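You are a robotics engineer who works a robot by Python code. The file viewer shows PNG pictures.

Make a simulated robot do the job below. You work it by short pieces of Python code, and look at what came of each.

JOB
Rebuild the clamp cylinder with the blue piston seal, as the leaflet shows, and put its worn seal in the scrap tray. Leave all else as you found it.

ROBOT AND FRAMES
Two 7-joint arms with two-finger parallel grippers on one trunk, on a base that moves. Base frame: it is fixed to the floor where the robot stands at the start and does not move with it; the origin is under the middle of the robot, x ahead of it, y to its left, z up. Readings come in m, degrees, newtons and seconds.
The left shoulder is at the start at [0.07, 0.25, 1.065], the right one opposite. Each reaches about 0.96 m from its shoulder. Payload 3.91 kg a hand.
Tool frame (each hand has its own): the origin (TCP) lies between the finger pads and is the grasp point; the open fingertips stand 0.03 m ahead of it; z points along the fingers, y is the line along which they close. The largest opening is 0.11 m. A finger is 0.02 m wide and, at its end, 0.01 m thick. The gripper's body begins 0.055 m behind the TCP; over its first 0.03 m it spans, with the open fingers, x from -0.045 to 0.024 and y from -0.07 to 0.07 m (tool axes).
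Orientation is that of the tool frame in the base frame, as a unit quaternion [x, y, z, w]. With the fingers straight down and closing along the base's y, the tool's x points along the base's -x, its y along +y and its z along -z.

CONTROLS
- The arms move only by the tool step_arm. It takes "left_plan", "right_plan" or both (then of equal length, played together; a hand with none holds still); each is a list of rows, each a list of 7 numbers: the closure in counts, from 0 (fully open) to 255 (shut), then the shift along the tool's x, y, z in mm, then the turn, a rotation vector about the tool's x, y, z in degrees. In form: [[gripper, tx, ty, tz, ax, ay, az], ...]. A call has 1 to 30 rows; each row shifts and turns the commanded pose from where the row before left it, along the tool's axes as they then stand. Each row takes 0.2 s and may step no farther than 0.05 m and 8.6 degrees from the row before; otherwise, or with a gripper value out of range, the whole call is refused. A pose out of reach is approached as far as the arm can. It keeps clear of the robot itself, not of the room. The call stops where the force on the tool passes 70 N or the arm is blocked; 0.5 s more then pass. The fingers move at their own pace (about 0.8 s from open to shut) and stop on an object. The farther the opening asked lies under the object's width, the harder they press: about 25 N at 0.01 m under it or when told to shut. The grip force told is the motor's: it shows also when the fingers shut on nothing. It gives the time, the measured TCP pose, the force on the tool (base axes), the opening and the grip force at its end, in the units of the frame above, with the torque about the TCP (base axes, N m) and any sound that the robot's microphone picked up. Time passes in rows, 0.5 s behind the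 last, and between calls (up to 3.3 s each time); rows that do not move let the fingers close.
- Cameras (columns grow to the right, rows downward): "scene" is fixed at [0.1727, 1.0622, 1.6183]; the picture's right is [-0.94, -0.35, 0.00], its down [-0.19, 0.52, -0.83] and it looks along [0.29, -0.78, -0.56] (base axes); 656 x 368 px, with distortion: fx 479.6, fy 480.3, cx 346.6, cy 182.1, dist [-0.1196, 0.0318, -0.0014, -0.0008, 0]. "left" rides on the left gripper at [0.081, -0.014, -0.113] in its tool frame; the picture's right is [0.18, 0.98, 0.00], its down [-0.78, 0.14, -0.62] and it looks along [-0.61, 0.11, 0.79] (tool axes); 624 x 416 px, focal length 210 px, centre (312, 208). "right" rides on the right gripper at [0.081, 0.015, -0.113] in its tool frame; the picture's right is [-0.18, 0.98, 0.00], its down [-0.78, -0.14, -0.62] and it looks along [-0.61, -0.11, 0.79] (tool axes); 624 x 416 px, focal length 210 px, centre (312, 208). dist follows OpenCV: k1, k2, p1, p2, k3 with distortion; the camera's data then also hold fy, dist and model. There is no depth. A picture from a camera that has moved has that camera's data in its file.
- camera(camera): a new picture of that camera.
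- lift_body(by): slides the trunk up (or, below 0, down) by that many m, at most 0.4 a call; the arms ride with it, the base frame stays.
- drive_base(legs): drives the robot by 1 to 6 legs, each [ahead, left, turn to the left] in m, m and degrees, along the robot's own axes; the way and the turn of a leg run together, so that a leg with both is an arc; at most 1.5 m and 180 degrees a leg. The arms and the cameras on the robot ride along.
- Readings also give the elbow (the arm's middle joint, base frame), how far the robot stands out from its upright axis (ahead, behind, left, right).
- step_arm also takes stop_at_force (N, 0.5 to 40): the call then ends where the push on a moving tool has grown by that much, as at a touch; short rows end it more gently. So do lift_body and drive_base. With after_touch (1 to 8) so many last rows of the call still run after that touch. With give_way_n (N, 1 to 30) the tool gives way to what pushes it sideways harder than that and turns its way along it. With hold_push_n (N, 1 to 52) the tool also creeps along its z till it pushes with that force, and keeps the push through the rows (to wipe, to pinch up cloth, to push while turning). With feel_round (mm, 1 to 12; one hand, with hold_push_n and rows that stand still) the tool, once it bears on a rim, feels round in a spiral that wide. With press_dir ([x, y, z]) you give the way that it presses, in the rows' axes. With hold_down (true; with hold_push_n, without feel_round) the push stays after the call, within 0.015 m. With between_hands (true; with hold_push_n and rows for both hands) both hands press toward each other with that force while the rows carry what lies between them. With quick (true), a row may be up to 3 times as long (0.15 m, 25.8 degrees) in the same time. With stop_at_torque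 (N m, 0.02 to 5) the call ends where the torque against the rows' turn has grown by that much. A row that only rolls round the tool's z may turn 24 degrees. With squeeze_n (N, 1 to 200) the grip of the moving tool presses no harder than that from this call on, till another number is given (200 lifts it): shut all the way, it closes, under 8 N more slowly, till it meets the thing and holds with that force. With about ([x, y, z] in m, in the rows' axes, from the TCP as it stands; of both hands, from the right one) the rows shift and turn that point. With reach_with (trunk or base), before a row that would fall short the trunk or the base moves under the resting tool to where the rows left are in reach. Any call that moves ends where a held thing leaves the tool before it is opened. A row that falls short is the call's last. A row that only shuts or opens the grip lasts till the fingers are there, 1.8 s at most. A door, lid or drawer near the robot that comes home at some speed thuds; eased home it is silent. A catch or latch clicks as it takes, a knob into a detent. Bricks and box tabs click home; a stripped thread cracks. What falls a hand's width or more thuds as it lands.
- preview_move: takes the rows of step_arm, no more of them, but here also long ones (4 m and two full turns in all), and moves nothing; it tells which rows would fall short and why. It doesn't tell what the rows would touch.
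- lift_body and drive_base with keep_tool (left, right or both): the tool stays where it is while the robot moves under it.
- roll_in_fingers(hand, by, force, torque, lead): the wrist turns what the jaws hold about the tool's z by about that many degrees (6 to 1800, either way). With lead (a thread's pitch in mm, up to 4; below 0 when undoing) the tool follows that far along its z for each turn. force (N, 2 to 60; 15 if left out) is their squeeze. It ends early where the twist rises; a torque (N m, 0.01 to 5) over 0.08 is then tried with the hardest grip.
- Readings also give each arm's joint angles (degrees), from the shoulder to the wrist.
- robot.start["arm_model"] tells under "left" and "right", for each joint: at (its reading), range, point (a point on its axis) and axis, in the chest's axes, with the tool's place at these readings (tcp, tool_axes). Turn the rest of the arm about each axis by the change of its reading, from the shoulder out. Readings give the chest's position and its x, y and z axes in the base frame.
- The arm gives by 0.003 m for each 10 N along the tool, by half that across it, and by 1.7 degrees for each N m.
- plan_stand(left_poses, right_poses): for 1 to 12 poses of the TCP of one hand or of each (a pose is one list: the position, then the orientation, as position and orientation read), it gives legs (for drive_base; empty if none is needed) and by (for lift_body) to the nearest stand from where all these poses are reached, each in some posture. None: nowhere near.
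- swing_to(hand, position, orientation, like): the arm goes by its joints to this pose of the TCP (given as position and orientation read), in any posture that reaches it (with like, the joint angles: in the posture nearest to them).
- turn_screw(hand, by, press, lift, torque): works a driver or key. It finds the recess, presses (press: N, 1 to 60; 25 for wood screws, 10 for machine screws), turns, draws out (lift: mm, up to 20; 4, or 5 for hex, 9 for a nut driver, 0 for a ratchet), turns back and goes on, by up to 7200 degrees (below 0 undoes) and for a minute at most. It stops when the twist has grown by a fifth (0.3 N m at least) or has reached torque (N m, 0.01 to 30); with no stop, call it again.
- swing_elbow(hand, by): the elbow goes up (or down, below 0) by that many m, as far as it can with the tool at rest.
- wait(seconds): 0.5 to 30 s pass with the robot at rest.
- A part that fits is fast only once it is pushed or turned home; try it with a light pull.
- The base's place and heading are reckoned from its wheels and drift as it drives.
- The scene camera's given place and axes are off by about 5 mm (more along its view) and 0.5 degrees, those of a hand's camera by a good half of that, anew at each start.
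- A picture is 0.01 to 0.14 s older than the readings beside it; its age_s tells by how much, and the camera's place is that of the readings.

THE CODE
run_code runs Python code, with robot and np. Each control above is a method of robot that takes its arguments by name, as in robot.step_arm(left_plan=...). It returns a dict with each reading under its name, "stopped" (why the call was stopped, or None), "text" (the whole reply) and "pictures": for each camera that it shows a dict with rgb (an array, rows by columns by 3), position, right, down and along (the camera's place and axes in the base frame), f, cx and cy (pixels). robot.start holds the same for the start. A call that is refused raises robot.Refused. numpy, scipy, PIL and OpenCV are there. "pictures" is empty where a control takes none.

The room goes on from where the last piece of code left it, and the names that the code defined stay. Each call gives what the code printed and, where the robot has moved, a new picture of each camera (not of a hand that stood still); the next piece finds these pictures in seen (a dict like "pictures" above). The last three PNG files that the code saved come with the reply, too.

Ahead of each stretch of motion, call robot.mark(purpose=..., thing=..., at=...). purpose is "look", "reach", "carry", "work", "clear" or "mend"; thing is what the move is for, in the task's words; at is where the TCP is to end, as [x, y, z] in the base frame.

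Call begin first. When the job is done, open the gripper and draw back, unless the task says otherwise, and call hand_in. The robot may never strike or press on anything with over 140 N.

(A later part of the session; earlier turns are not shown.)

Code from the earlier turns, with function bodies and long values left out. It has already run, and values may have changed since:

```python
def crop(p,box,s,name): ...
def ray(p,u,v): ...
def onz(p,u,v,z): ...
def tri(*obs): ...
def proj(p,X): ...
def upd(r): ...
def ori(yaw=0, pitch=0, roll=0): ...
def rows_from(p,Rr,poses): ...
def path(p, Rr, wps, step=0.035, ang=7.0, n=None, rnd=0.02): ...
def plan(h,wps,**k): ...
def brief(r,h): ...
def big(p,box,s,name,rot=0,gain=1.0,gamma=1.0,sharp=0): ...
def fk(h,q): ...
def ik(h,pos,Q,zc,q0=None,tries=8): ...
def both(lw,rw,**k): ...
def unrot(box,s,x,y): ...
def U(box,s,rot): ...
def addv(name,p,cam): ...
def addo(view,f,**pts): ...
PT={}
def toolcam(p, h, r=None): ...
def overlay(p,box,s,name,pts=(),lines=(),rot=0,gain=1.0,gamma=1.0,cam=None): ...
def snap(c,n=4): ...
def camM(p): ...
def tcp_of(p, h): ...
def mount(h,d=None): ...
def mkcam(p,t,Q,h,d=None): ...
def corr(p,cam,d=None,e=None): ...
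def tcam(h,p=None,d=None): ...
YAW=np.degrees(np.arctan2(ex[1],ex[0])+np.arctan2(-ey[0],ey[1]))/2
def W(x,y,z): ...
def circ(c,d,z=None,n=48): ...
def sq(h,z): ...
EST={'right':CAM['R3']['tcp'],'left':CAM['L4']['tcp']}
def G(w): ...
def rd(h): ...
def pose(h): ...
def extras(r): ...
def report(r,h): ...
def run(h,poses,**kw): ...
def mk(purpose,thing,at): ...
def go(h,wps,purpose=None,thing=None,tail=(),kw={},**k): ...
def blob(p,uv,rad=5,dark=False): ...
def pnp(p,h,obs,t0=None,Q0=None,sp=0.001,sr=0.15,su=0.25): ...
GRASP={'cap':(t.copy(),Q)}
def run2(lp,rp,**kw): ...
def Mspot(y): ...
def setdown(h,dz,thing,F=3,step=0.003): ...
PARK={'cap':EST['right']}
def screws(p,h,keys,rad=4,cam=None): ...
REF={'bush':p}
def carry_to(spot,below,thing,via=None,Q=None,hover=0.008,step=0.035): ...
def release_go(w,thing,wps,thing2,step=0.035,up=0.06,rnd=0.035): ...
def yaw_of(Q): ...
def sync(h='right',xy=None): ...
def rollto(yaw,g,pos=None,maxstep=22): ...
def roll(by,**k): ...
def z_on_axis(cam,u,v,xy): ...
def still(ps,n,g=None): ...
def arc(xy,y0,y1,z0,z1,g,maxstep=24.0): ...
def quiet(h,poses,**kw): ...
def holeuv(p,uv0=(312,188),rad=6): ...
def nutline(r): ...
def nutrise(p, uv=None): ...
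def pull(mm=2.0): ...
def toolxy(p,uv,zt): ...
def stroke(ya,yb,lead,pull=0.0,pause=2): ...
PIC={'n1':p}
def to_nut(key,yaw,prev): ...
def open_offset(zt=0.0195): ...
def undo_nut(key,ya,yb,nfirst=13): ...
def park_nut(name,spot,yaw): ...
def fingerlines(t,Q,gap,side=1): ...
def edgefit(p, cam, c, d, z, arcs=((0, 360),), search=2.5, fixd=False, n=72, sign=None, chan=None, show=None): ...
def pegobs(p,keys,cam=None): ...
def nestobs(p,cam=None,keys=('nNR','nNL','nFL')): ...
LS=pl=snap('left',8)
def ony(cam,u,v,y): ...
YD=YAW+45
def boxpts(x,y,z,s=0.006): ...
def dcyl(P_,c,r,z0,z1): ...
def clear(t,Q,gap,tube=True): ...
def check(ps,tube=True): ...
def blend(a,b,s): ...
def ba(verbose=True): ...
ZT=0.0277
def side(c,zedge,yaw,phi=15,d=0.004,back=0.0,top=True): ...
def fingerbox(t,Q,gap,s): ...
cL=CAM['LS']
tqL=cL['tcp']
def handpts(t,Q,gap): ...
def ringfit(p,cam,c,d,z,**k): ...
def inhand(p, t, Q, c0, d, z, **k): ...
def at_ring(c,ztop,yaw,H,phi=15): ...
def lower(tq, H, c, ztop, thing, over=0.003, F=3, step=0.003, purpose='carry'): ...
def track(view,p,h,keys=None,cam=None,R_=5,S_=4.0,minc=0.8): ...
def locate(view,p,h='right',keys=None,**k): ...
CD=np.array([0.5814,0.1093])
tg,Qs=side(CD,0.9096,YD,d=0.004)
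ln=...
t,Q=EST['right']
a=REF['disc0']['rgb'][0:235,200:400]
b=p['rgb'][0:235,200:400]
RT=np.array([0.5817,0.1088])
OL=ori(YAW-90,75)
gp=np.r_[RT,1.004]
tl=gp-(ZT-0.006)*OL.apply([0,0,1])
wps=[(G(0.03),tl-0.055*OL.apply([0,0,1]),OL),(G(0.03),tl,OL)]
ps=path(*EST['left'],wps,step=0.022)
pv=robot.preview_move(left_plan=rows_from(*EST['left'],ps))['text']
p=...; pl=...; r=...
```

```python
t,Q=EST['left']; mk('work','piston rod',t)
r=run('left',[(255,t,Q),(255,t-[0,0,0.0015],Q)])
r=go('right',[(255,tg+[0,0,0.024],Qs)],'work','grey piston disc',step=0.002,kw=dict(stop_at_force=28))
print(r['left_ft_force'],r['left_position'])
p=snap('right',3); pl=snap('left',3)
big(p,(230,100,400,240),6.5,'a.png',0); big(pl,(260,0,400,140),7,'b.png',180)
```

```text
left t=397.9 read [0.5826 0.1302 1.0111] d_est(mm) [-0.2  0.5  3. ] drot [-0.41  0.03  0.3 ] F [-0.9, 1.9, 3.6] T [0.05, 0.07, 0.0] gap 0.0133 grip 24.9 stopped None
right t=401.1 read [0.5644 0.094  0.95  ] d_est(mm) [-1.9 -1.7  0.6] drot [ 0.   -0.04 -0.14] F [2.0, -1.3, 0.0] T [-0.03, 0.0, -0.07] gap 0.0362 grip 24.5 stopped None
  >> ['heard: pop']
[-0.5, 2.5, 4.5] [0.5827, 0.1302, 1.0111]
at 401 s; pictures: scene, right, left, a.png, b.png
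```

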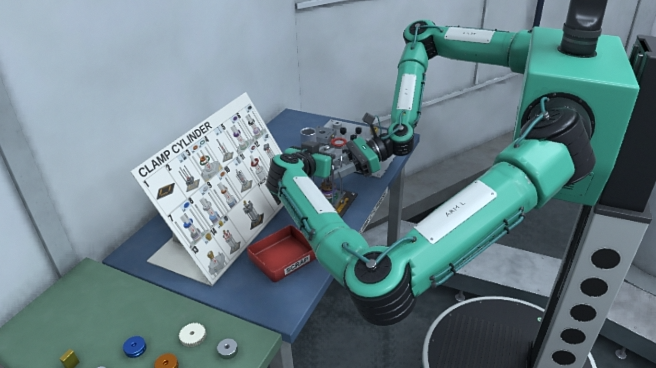

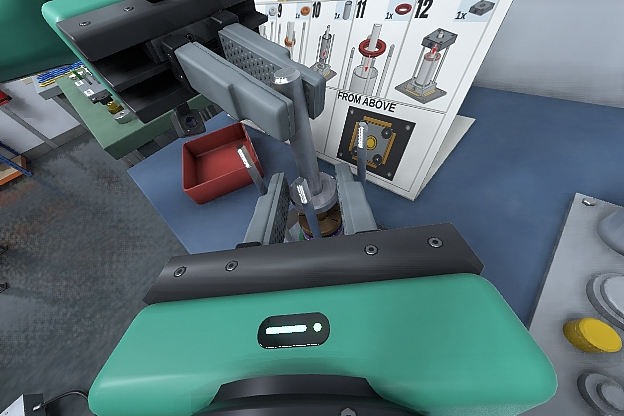

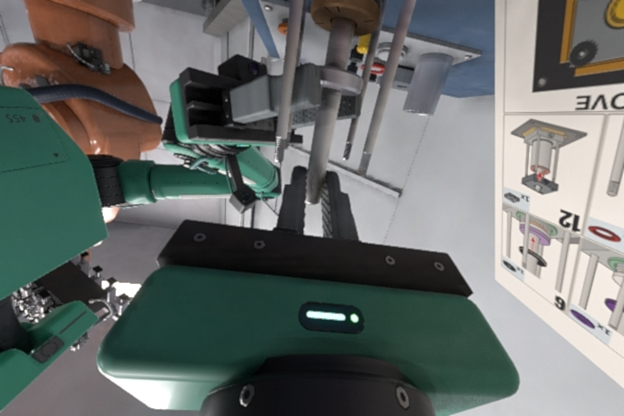

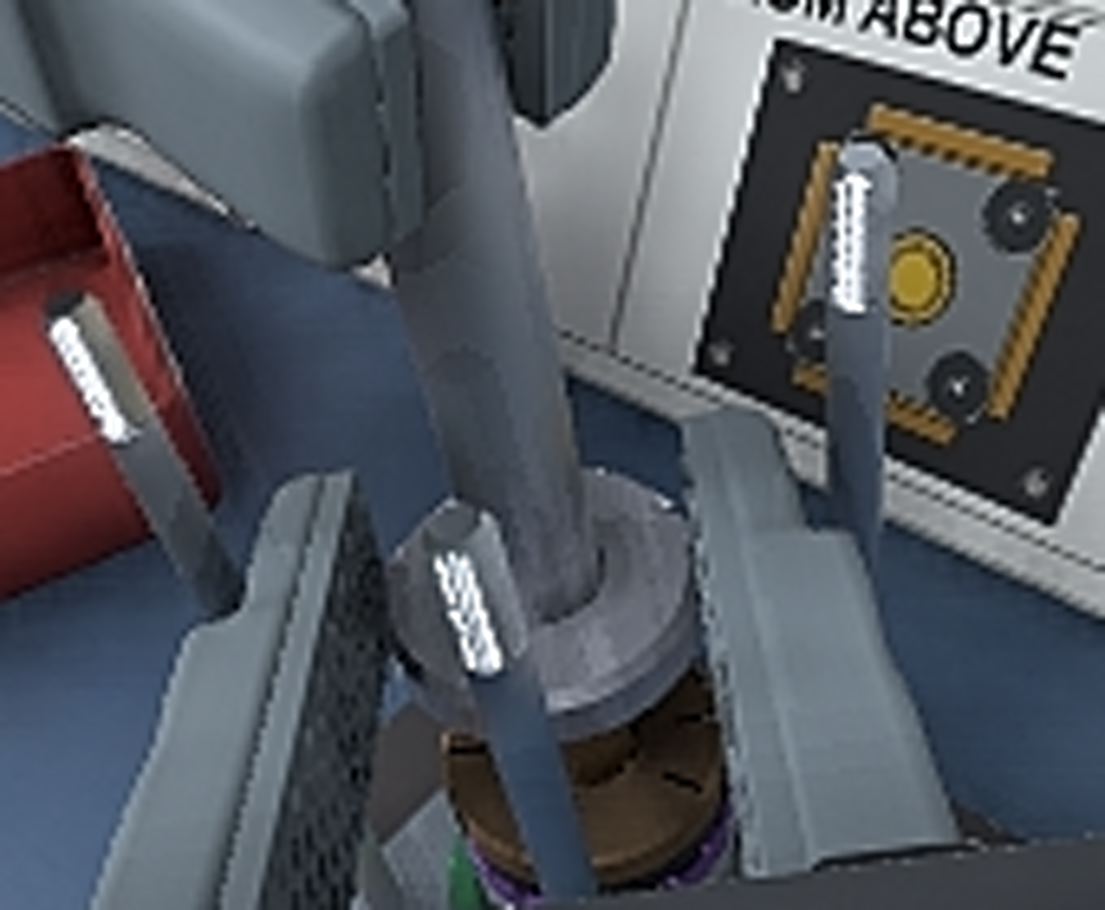

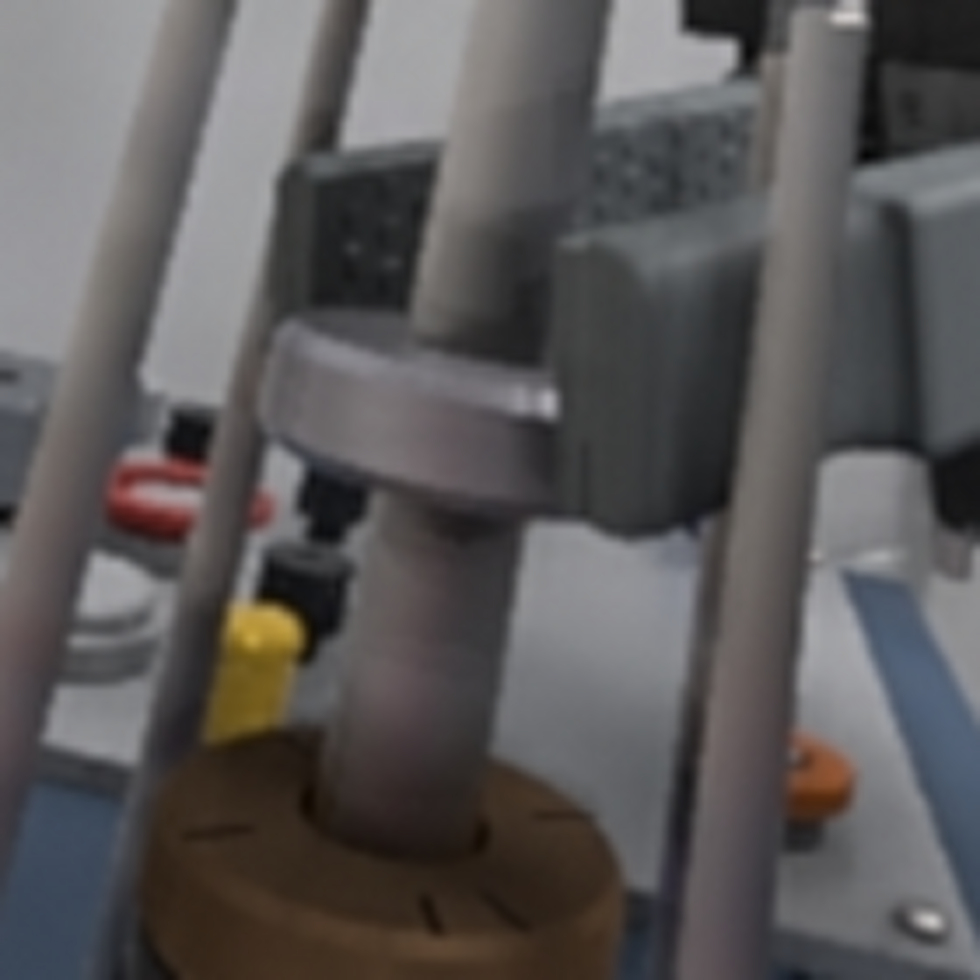

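```python
t,Q=EST['left']; mk('clear','piston rod',[0.545,0.245,0.985])
r=run('left',[(255,t+[0,0,0.001],Q),(G(0.03),t+[0,0,0.0015],Q)])
WAITL=(np.array([0.545,0.245,0.985]),ori(-70,65))
r=go('left',[(G(0.03),t-0.045*Q.apply([0,0,1]),Q),(G(0.044),*WAITL)],step=0.026)
print(r['right_ft_force'])
t,Q=EST['right']
r=go('right',[(255,t+[0.0005,-0.0004,0.045],Q)],'carry','grey piston disc',step=0.005,kw=dict(stop_at_force=4),tail=[255]*3)
print(r.get('right_mean force'))
p=snap('right',3); pl=snap('left',3)
big(p,(230,100,400,240),6.5,'a.png',0); big(pl,(230,20,400,220),6,'b.png',180)
```

```text
left t=401.9 read [0.5828 0.1296 1.0106] d_est(mm) [-0.  -0.1  1. ] drot [-0.35 -0.26  0.32] F [-0.2, -0.2, -0.6] T [0.03, -0.03, -0.02] gap 0.0302 grip 0.1 stopped None
left t=403.8 read [0.5442 0.243  0.985 ] d_est(mm) [-0.8 -2.   0. ] drot [-0.57 -0.17  0.51] F [-0.4, -0.1, 0.3] T [-0.01, 0.0, 0.02] gap 0.0443 grip 0.0 stopped None
[0.1, 0.5, -0.2]
right t=406.7 read [0.5662 0.0949 0.9943] d_est(mm) [-0.6 -0.4 -0.1] drot [ 0.09 -0.01 -0.08] F [0.3, 0.3, -0.1] T [0.0, 0.01, 0.0] gap 0.0362 grip 24.8 stopped None
[-0.1, 0.11, -0.38]
at 407 s; pictures: scene, right, left, a.png, b.png
```

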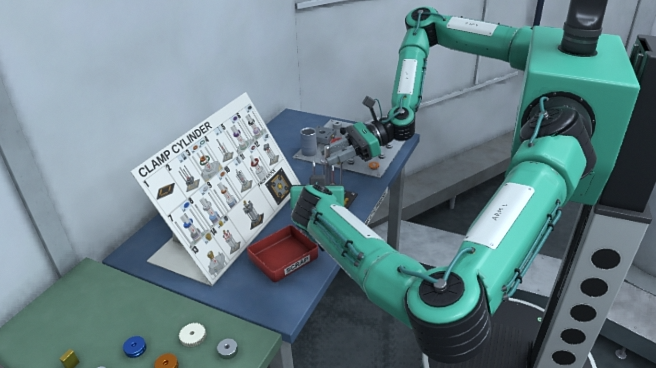

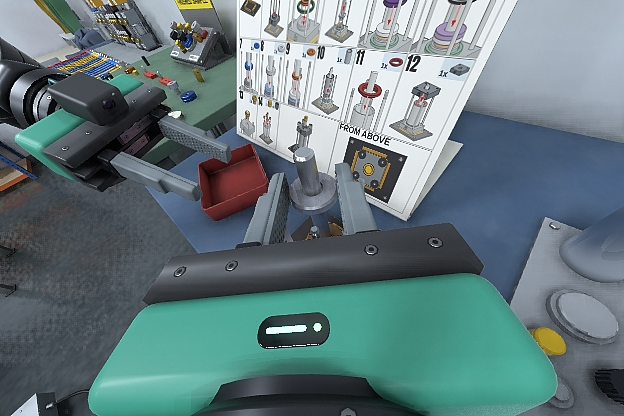

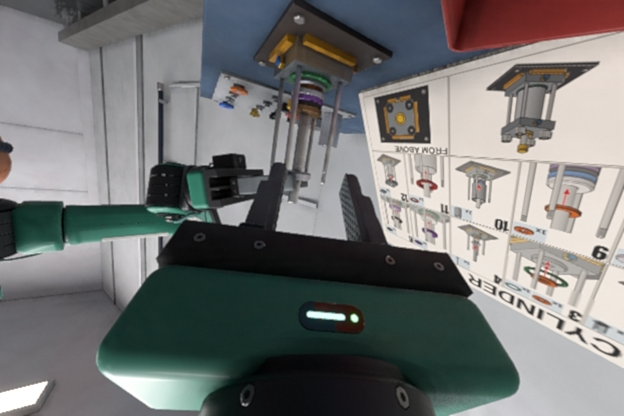

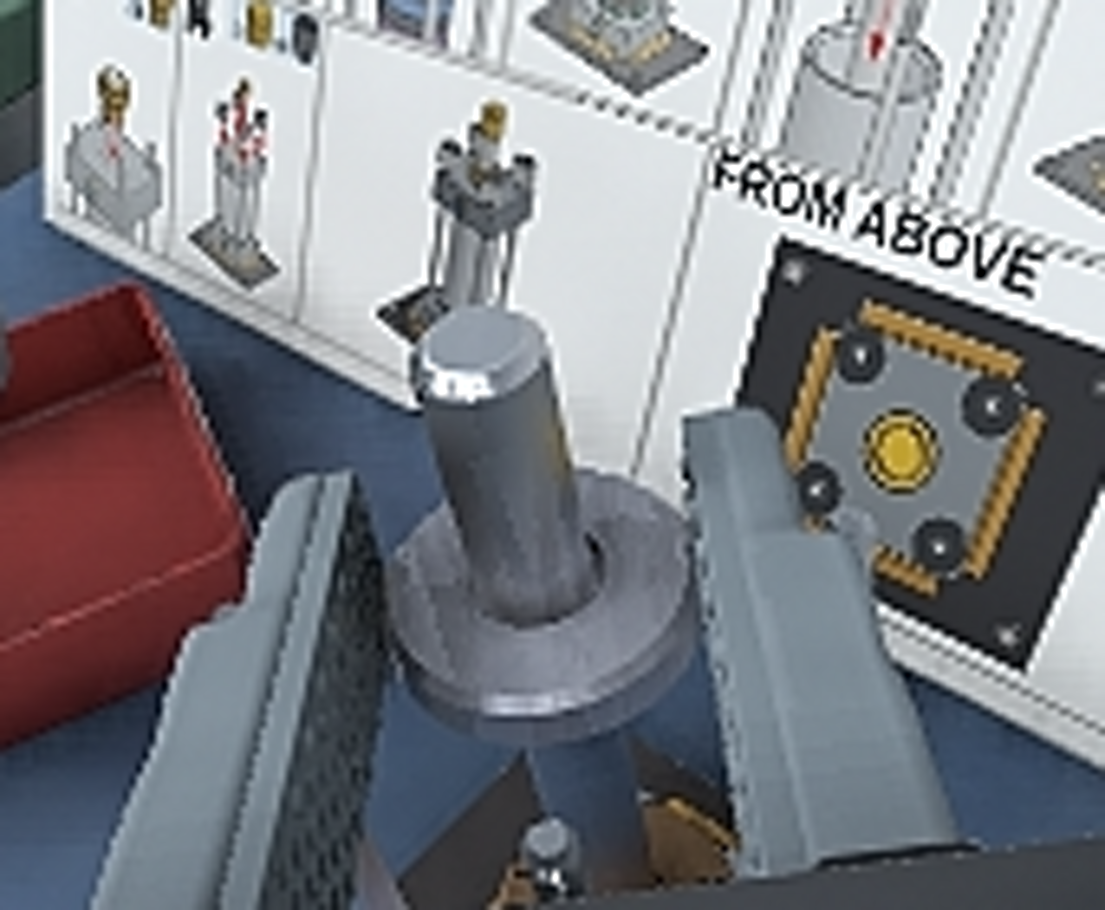

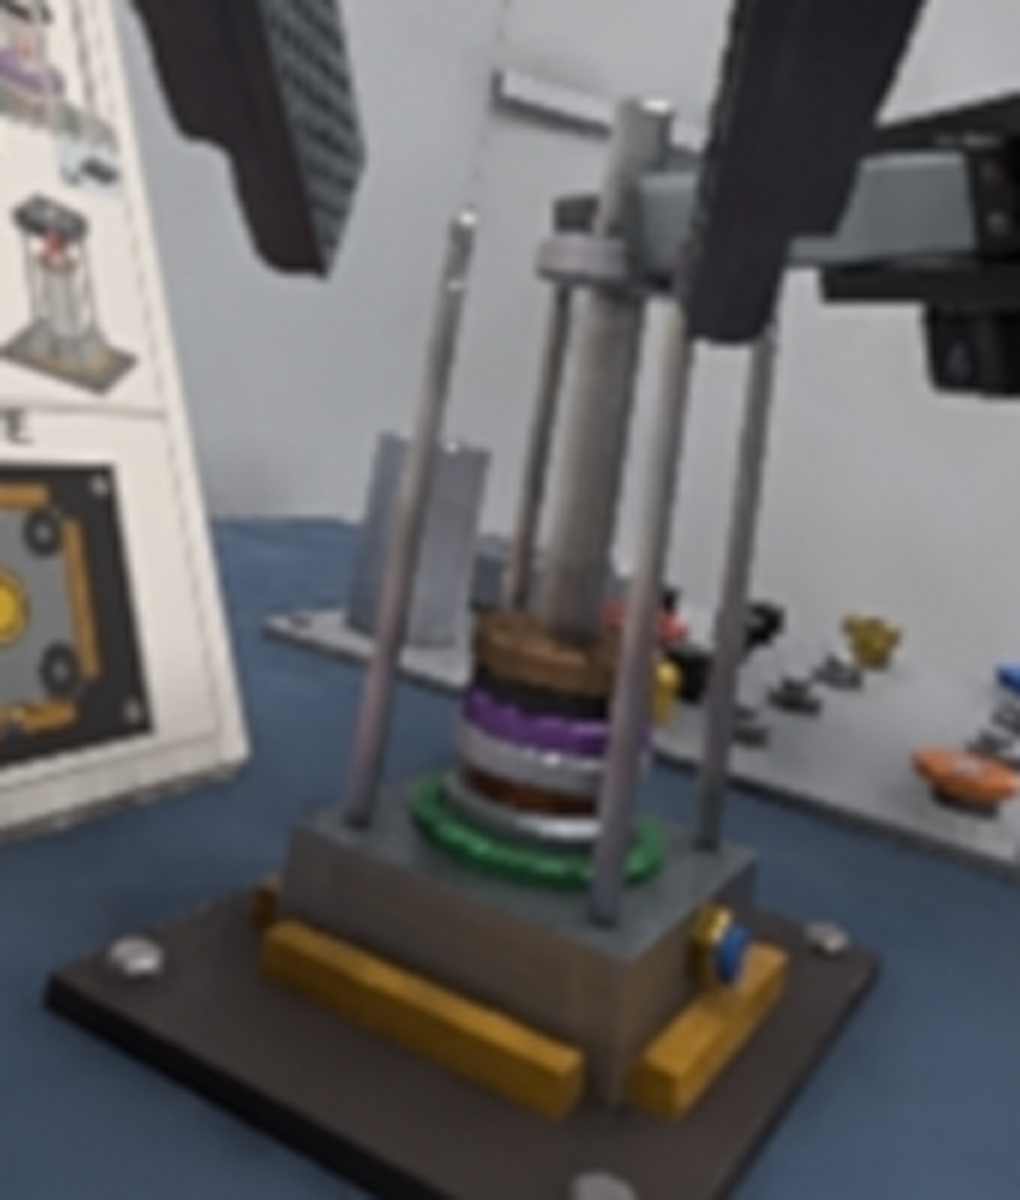

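```python
import inspect
ps_=snap('scene',3); pr=snap('right',3); pl=snap('left',3)
big(ps_,(150,60,520,330),3,'s.png'); big(pr,(0,0,624,416),2,'r.png'); big(pl,(0,0,624,416),2,'l.png')
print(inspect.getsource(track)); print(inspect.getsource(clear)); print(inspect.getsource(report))
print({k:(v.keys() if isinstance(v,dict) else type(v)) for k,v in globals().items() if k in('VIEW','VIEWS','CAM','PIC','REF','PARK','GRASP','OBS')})
print(PARK); print(GRASP)
```

```text
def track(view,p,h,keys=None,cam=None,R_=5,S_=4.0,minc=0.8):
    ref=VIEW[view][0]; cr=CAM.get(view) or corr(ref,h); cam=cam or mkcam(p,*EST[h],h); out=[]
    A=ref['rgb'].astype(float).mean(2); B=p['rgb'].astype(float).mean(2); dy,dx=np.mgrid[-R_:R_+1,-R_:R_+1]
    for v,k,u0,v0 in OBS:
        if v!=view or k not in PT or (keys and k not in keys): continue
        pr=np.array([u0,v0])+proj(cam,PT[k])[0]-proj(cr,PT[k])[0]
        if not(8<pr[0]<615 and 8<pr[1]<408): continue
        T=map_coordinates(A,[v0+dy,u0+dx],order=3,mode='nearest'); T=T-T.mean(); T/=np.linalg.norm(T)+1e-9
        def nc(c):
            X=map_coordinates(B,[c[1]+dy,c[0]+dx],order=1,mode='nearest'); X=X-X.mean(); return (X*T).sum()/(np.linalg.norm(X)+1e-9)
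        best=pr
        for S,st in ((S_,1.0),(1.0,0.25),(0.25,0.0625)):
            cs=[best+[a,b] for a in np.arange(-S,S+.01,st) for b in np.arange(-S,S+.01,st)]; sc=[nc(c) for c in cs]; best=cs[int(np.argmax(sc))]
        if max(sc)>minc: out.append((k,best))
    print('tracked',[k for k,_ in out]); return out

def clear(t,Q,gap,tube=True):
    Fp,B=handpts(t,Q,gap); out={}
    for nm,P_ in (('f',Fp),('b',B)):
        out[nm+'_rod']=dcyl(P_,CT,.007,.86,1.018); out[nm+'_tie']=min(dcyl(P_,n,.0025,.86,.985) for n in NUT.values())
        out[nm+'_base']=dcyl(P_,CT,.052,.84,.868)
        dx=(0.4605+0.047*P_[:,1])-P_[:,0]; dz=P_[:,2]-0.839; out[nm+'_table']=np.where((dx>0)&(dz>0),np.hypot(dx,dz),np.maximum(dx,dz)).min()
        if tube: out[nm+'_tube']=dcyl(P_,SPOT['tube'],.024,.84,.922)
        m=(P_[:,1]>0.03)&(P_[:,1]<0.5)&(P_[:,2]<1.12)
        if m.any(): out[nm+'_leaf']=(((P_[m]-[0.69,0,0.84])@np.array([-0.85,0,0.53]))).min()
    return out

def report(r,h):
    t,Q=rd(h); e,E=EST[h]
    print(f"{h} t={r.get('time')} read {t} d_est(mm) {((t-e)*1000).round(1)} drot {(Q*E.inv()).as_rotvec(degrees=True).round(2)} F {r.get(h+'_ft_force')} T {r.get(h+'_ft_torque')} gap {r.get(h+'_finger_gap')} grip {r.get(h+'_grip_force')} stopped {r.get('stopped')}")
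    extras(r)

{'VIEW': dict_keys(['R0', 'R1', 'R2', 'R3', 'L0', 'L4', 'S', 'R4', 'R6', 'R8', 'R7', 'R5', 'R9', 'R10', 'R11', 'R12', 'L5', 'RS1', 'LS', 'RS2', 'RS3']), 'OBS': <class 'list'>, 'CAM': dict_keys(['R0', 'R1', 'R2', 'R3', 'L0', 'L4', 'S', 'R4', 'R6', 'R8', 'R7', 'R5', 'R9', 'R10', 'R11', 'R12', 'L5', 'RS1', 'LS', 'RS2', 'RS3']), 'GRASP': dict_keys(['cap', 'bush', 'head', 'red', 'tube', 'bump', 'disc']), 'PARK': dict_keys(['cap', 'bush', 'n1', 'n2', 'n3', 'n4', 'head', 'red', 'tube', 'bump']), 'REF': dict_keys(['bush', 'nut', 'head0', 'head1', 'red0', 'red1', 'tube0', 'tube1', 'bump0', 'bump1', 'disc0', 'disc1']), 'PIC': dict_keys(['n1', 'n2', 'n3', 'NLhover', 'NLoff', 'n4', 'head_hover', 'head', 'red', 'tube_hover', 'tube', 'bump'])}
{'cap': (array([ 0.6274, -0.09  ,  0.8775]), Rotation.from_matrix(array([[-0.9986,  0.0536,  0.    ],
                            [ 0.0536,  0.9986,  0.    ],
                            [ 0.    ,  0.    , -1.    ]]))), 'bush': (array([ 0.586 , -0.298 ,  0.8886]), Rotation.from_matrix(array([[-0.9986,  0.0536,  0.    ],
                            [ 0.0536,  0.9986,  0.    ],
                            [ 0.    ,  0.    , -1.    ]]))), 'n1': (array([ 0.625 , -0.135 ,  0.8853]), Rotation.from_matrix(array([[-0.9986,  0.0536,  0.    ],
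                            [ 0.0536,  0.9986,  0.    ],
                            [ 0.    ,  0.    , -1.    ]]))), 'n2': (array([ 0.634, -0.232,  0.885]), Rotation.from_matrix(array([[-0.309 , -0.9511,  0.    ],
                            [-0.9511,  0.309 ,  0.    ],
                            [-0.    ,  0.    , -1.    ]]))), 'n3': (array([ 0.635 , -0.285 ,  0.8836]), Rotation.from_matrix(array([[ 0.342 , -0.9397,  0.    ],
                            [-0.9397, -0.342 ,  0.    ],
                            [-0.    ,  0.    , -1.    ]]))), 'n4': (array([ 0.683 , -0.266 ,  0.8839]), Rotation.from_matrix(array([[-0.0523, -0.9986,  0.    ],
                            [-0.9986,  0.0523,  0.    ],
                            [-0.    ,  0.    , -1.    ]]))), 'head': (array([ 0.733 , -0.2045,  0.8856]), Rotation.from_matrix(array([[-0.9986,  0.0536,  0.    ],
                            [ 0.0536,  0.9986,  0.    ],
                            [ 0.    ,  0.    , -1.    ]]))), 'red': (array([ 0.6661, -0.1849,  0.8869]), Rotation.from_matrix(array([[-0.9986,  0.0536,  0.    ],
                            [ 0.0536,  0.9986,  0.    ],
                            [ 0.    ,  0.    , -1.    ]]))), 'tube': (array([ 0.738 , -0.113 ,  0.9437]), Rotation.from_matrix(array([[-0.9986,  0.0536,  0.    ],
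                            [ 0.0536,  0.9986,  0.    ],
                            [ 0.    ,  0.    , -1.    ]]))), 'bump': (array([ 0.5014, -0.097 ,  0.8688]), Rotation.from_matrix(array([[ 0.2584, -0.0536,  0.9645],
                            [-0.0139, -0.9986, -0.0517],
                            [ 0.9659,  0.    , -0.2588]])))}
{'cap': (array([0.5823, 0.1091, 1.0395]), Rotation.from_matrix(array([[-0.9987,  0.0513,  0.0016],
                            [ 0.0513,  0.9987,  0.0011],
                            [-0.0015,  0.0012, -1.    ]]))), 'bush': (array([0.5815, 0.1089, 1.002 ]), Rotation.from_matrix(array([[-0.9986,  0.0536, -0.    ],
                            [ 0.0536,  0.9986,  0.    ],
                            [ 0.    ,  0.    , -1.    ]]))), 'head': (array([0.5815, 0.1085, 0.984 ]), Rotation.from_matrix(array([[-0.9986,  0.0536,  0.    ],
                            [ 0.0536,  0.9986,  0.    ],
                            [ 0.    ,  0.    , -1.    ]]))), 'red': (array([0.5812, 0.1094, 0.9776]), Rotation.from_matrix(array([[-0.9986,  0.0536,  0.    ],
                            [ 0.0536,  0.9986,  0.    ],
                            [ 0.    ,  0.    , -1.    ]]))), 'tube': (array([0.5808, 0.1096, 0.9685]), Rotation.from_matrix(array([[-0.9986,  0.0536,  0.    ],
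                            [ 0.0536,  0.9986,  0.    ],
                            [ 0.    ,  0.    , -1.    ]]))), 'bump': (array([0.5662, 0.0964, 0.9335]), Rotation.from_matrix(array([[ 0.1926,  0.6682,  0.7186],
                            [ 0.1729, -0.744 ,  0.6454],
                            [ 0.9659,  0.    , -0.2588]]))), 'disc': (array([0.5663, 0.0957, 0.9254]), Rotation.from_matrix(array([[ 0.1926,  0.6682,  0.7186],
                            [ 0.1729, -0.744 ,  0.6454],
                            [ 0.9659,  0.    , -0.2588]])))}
at 407 s; pictures: s.png, r.png, l.png
```

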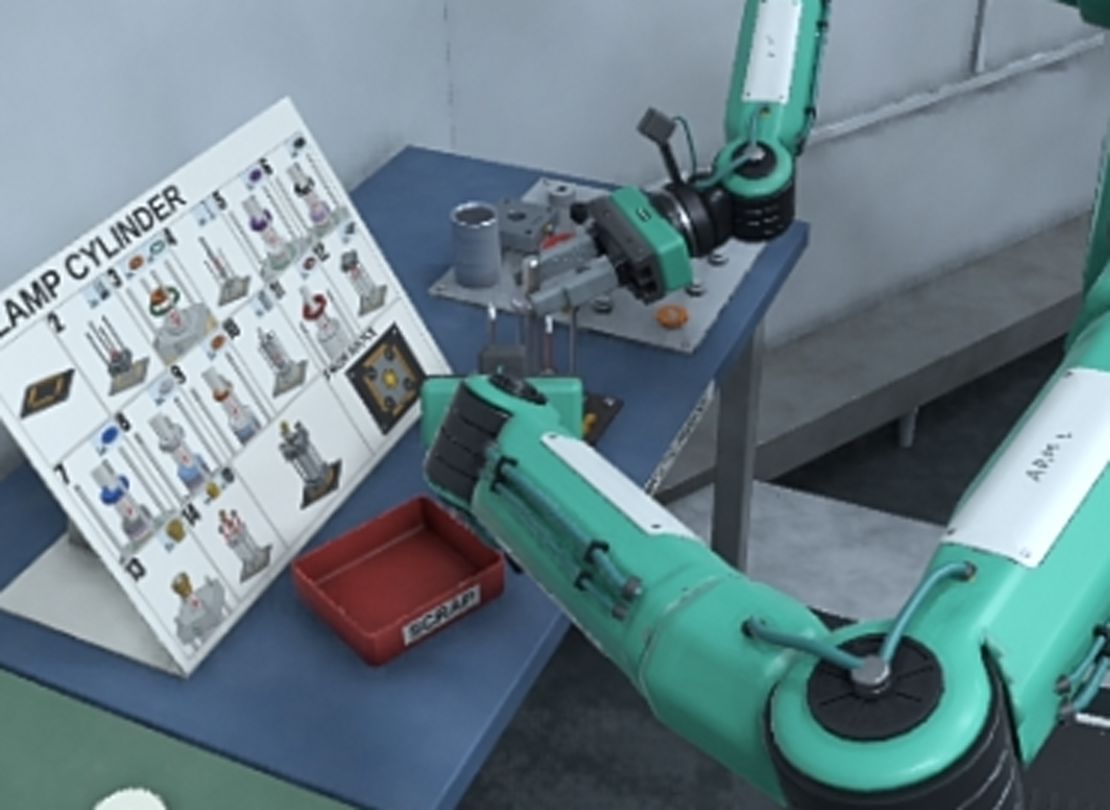

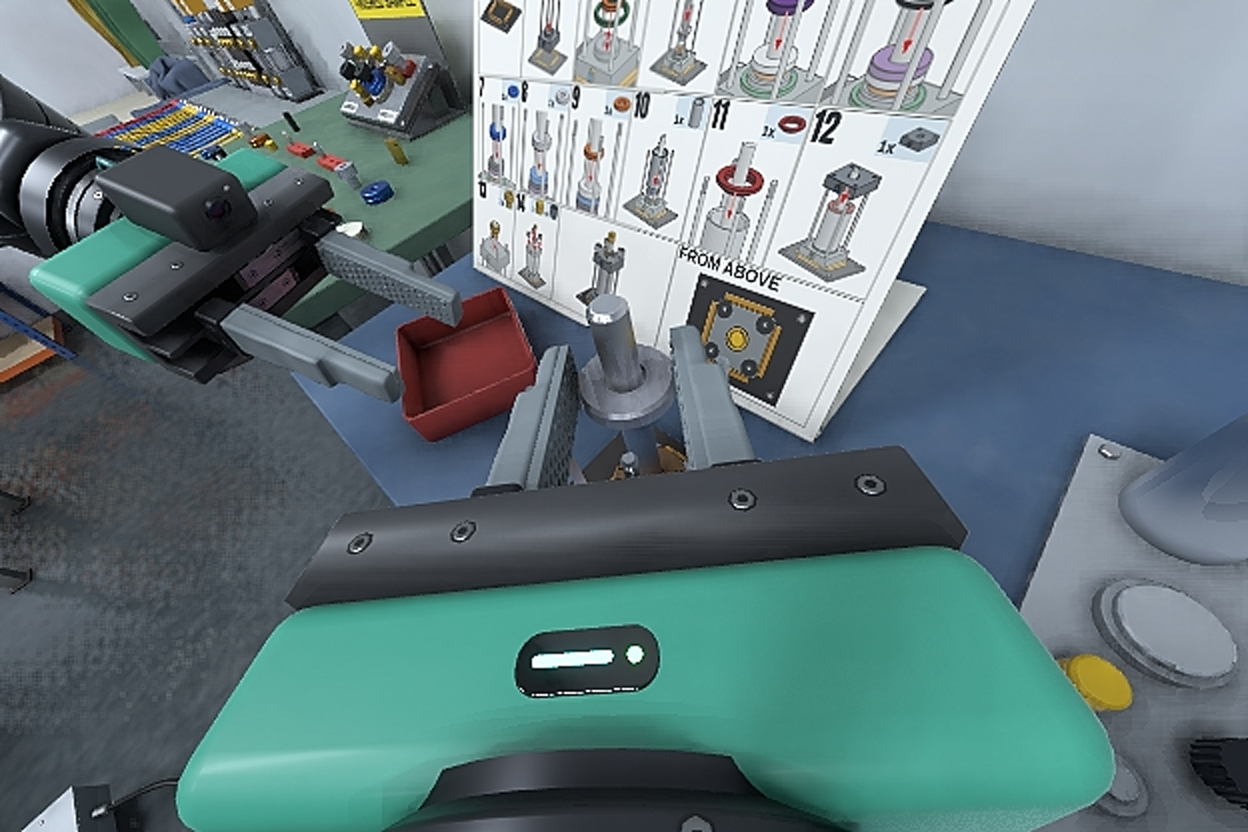

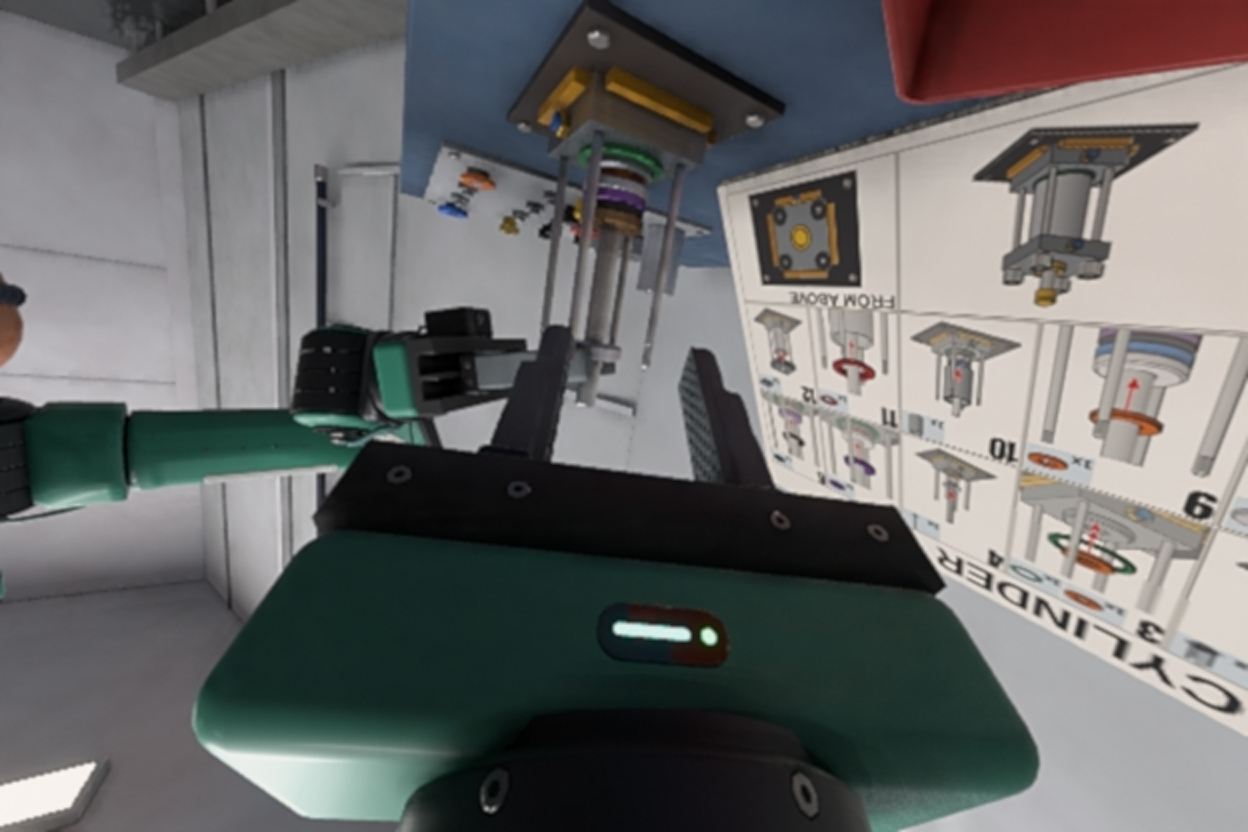

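```python
t,Q=EST['right']
H0=np.array([-0.005,-0.0005,0.022]); c0=t+Q.apply(H0); print(c0)
cam=mkcam(pr,t,Q,'right')
c,dd,e=edgefit(pr,cam,c0,0.0375,c0[2],arcs=((-60,10),(100,330)))
print(c,dd,e)
overlay(pr,(270,135,360,235),10,'r.png',lines=[circ(c,dd,c0[2]),circ(c,dd,c0[2]-0.0083),circ(PT['rod'],0.012,1.0195)],cam=cam)
big(pr,(270,135,360,235),10,'r2.png',sharp=0.5)
for k in ('disc0','disc1','bump0','bump1'): print(k,type(REF[k]), REF[k].keys() if isinstance(REF[k],dict) else None)
```

```text
[0.5813 0.109  0.9839]
[0.5811 0.1089] 0.03780705313024545 0.15881391024083152
disc0 <class 'dict'> dict_keys(['position', 'right', 'down', 'along', 'f', 'cx', 'cy', 'age_s', 'rgb', 'read'])
disc1 <class 'dict'> dict_keys(['position', 'right', 'down', 'along', 'f', 'cx', 'cy', 'age_s', 'rgb', 'read'])
bump0 <class 'dict'> dict_keys(['position', 'right', 'down', 'along', 'f', 'cx', 'cy', 'age_s', 'rgb', 'read'])
bump1 <class 'dict'> dict_keys(['position', 'right', 'down', 'along', 'f', 'cx', 'cy', 'age_s', 'rgb', 'read'])
at 407 s; pictures: r.png, r2.png
```

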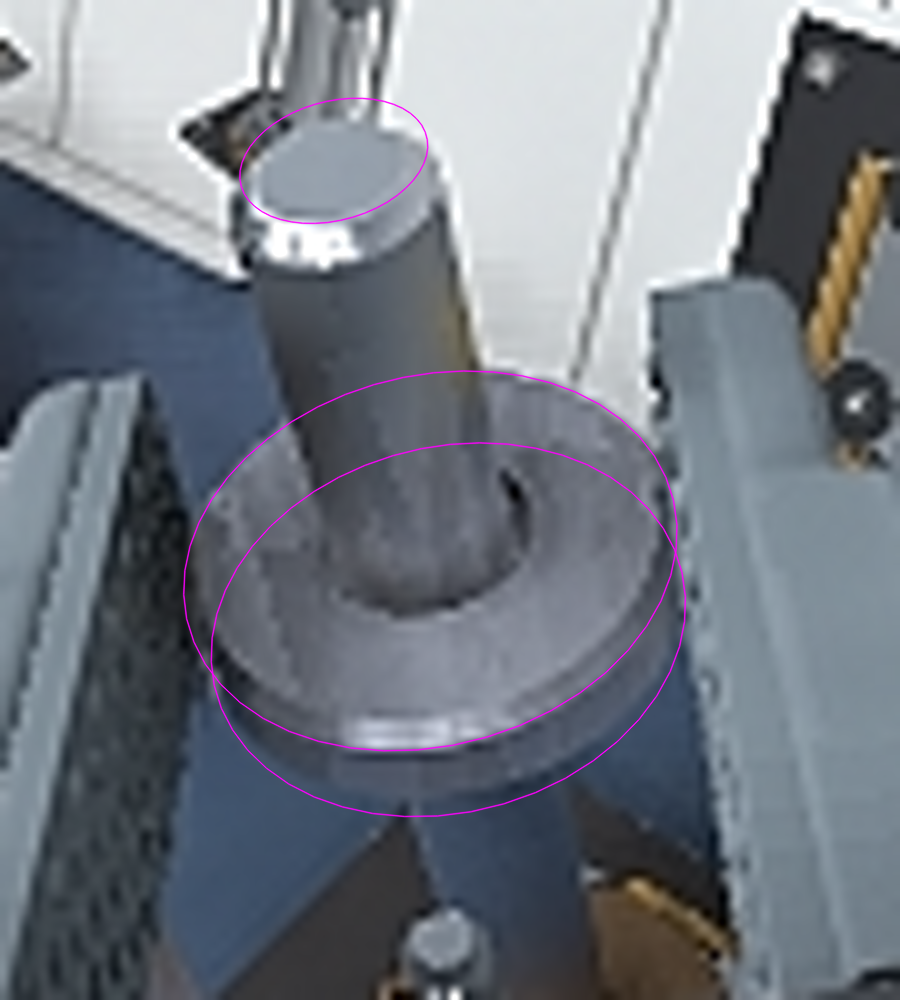

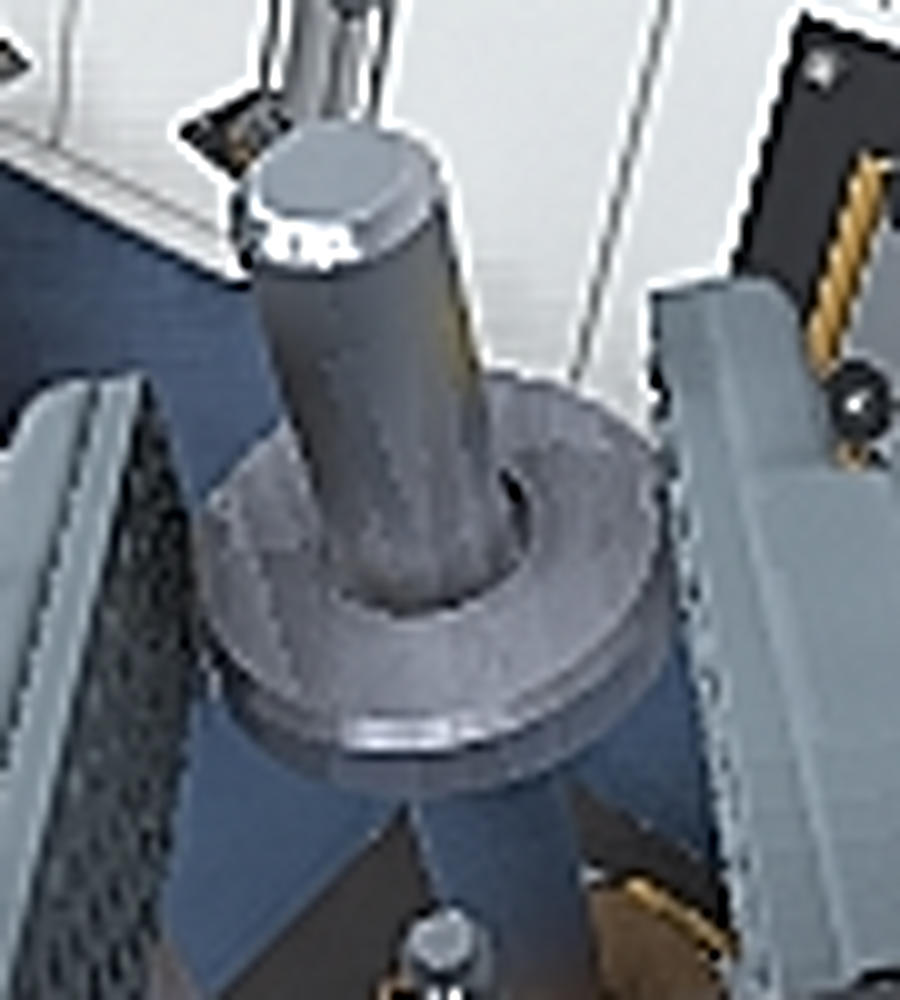

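```python
HD=Q.inv().apply(np.r_[c,c0[2]]-t); print(HD)
REF['disc_onrod']=pr; ONROD=(t.copy(),Q)
th,Qh=at_ring(PT['A2'],0.8715,YAW,HD); print(th)
wps=[(255,np.r_[t[:2],1.056],Q),(255,np.array([0.525,0.02,1.05]),ori(YD-15,75,180)),(255,th+[-0.002,0.02,0.07],Qh),(255,th+[0,0,0.03],Qh),(255,th,Qh)]
ps=path(t,Q,wps,step=0.03,rnd=0.012)
for g,a,b in ps: print(a, (a+b.apply(HD)))
check(ps[3:])
```

```text
[-0.0051 -0.0005  0.0218]
[ 0.4971 -0.1657  0.882 ]
[0.5668 0.0953 1.0108] [0.5811 0.1089 1.0003]
[0.5668 0.0953 1.0406] [0.5811 0.1089 1.0301]
[0.5598 0.0827 1.055 ] [0.5747 0.0956 1.0445]
[0.5454 0.0567 1.0529] [0.5614 0.0682 1.0424]
[0.5309 0.0307 1.0509] [0.5479 0.0407 1.0403]
[0.5223 0.0051 1.0412] [0.5401 0.0136 1.0306]
[ 0.5177 -0.0203  1.0262] [ 0.5361 -0.0132  1.0156]
[ 0.5132 -0.0457  1.0112] [ 0.5321 -0.0401  1.0006]
[ 0.5086 -0.071   0.9962] [ 0.5279 -0.067   0.9856]
[ 0.504  -0.0964  0.9812] [ 0.5236 -0.0939  0.9706]
[ 0.4994 -0.1218  0.9662] [ 0.5191 -0.1208  0.9556]
[ 0.4956 -0.1456  0.9496] [ 0.5154 -0.1461  0.9391]
[ 0.4965 -0.1598  0.9239] [ 0.5163 -0.1603  0.9133]
[ 0.4971 -0.1657  0.8954] [ 0.5169 -0.1663  0.8849]
[ 0.4971 -0.1657  0.882 ] [ 0.5169 -0.1663  0.8715]
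{'f_rod': (33, 0), 'f_table': (26, 11), 'b_table': (24, 11)}
at 407 s; pictures: none, as the robot has not moved
```

```python
wps=[(255,np.r_[t[:2],1.068],Q),(255,np.array([0.525,0.02,1.05]),ori(YD-15,75,180)),(255,th+[-0.002,0.02,0.07],Qh),(255,th+[0,0,0.03],Qh),(255,th,Qh)]
ps=path(t,Q,wps,step=0.026,rnd=0.018)
print([ (a+b.apply(HD)).round(4) for g,a,b in ps[:5]])
mk('carry','grey piston disc',th-[0,0,0.010]); r=run('right',ps)
p=snap('right',3); tq=locate('RS2',p)
cam=mkcam(p,*tq,'right')
overlay(p,(230,120,400,250),6,'r.png',pts=[PT[k] for k in ('A1','A2','A3','B1','B2','B3')],lines=[circ(tq[0]+tq[1].apply(HD),0.0378)],cam=cam)
```

```text
[array([0.5811, 0.1089, 0.9978]), array([0.5811, 0.1089, 1.0232]), array([0.5806, 0.1079, 1.0472]), array([0.574 , 0.0941, 1.0541]), array([0.5629, 0.0712, 1.0489])]
right t=410.8 read [ 0.4951 -0.1677  0.8824] d_est(mm) [-2.  -2.   0.4] drot [ 0.26 -0.21  0.09] F [1.3, -0.6, 0.0] T [-0.01, -0.01, 0.0] gap 0.0366 grip 24.7 stopped None
tracked ['B1', 'B2', 'B3', 'nFR', 'nNR']
pnp d(mm) [-1.38  0.04 -0.31] drot [ 0.24  0.02 -0.19] sd [0.43 0.39 0.34] res [-0.7  0.4  0.5  0.2  0.2 -0.1 -0.4  0.2  0.2 -1.8]
  true-est mm [-2.1 -1.2  0.3] rot [ 0.36 -0.07 -0.17]
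at 411 s; pictures: scene, right, r.png
```

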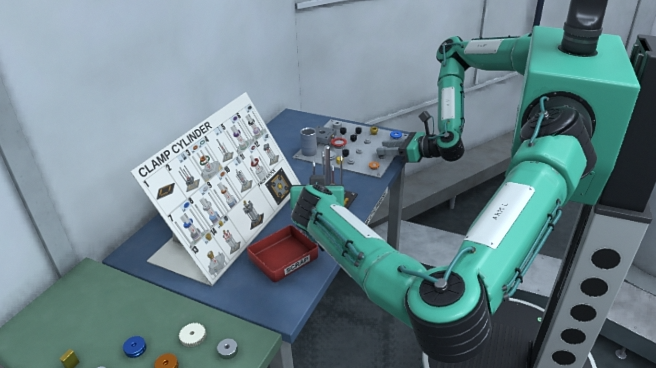

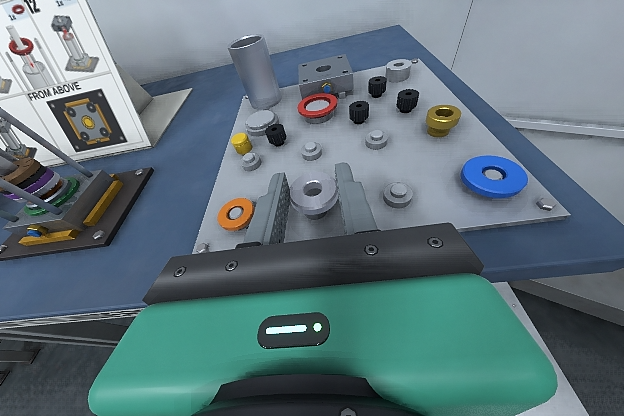

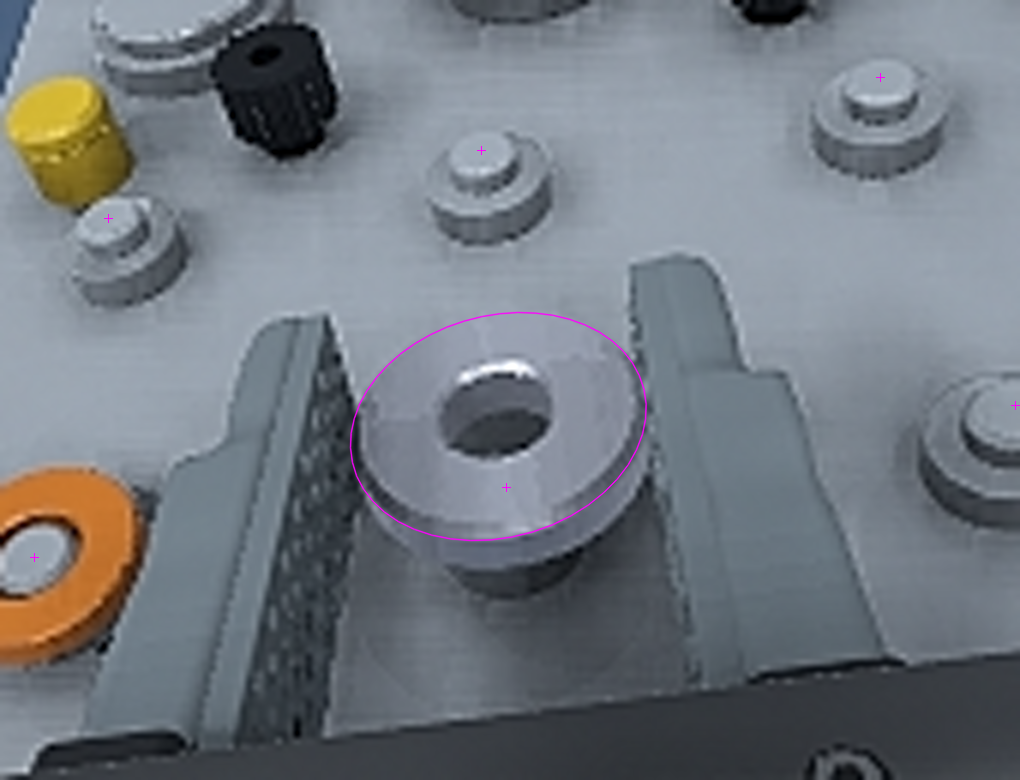

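```python
PIC['disc_hover']=p; TQ_disc_hover=tq
r=lower(tq,HD,PT['A2'],0.8613,'grey piston disc',over=0.003,F=3,step=0.003)
p=snap('right',3); tq=locate('RS2',p); print(tq[0]+tq[1].apply(HD))
cam=mkcam(p,*tq,'right')
overlay(p,(230,120,400,250),6,'r.png',pts=[PT[k] for k in ('A1','A2','A3','B1','B2','B3')],lines=[circ(tq[0]+tq[1].apply(HD),0.0378)],cam=cam)
```

```text
ring now [ 0.5148 -0.1674  0.8718] shift [2.0583 1.1926 0.    ]
right t=412.4 read [ 0.497  -0.1654  0.8742] d_est(mm) [-0.1  0.3  5.4] drot [0.2  0.11 0.19] F [-0.7, 0.7, -0.1] T [0.01, -0.01, 0.02] gap 0.0366 grip 24.7 stopped stopped in row 6 (right hand): the force on the tool changed by as much as was asked; the commanded pose now lies on the row's line, as far along as the tool got
  >> ["stopped in row 6 (right hand): the force on the tool changed by as much as was asked; the commanded pose now lies on the row's line, as far along as the tool got"]
expected z 0.871803832288664 got 0.8742
tracked ['B1', 'B2', 'B3', 'nFR', 'nNR']
pnp d(mm) [-0.72  0.27 -0.8 ] drot [ 0.2   0.02 -0.22] sd [0.41 0.36 0.32] res [-0.6  0.6  0.4  0.2  0.1 -0.1 -0.5  0.2  0.2 -2. ]
  true-est mm [-0.3 -0.2 -0.4] rot [ 0.3   0.01 -0.16]
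[ 0.5166 -0.1665  0.8633]
at 412 s; pictures: scene, right, r.png
```

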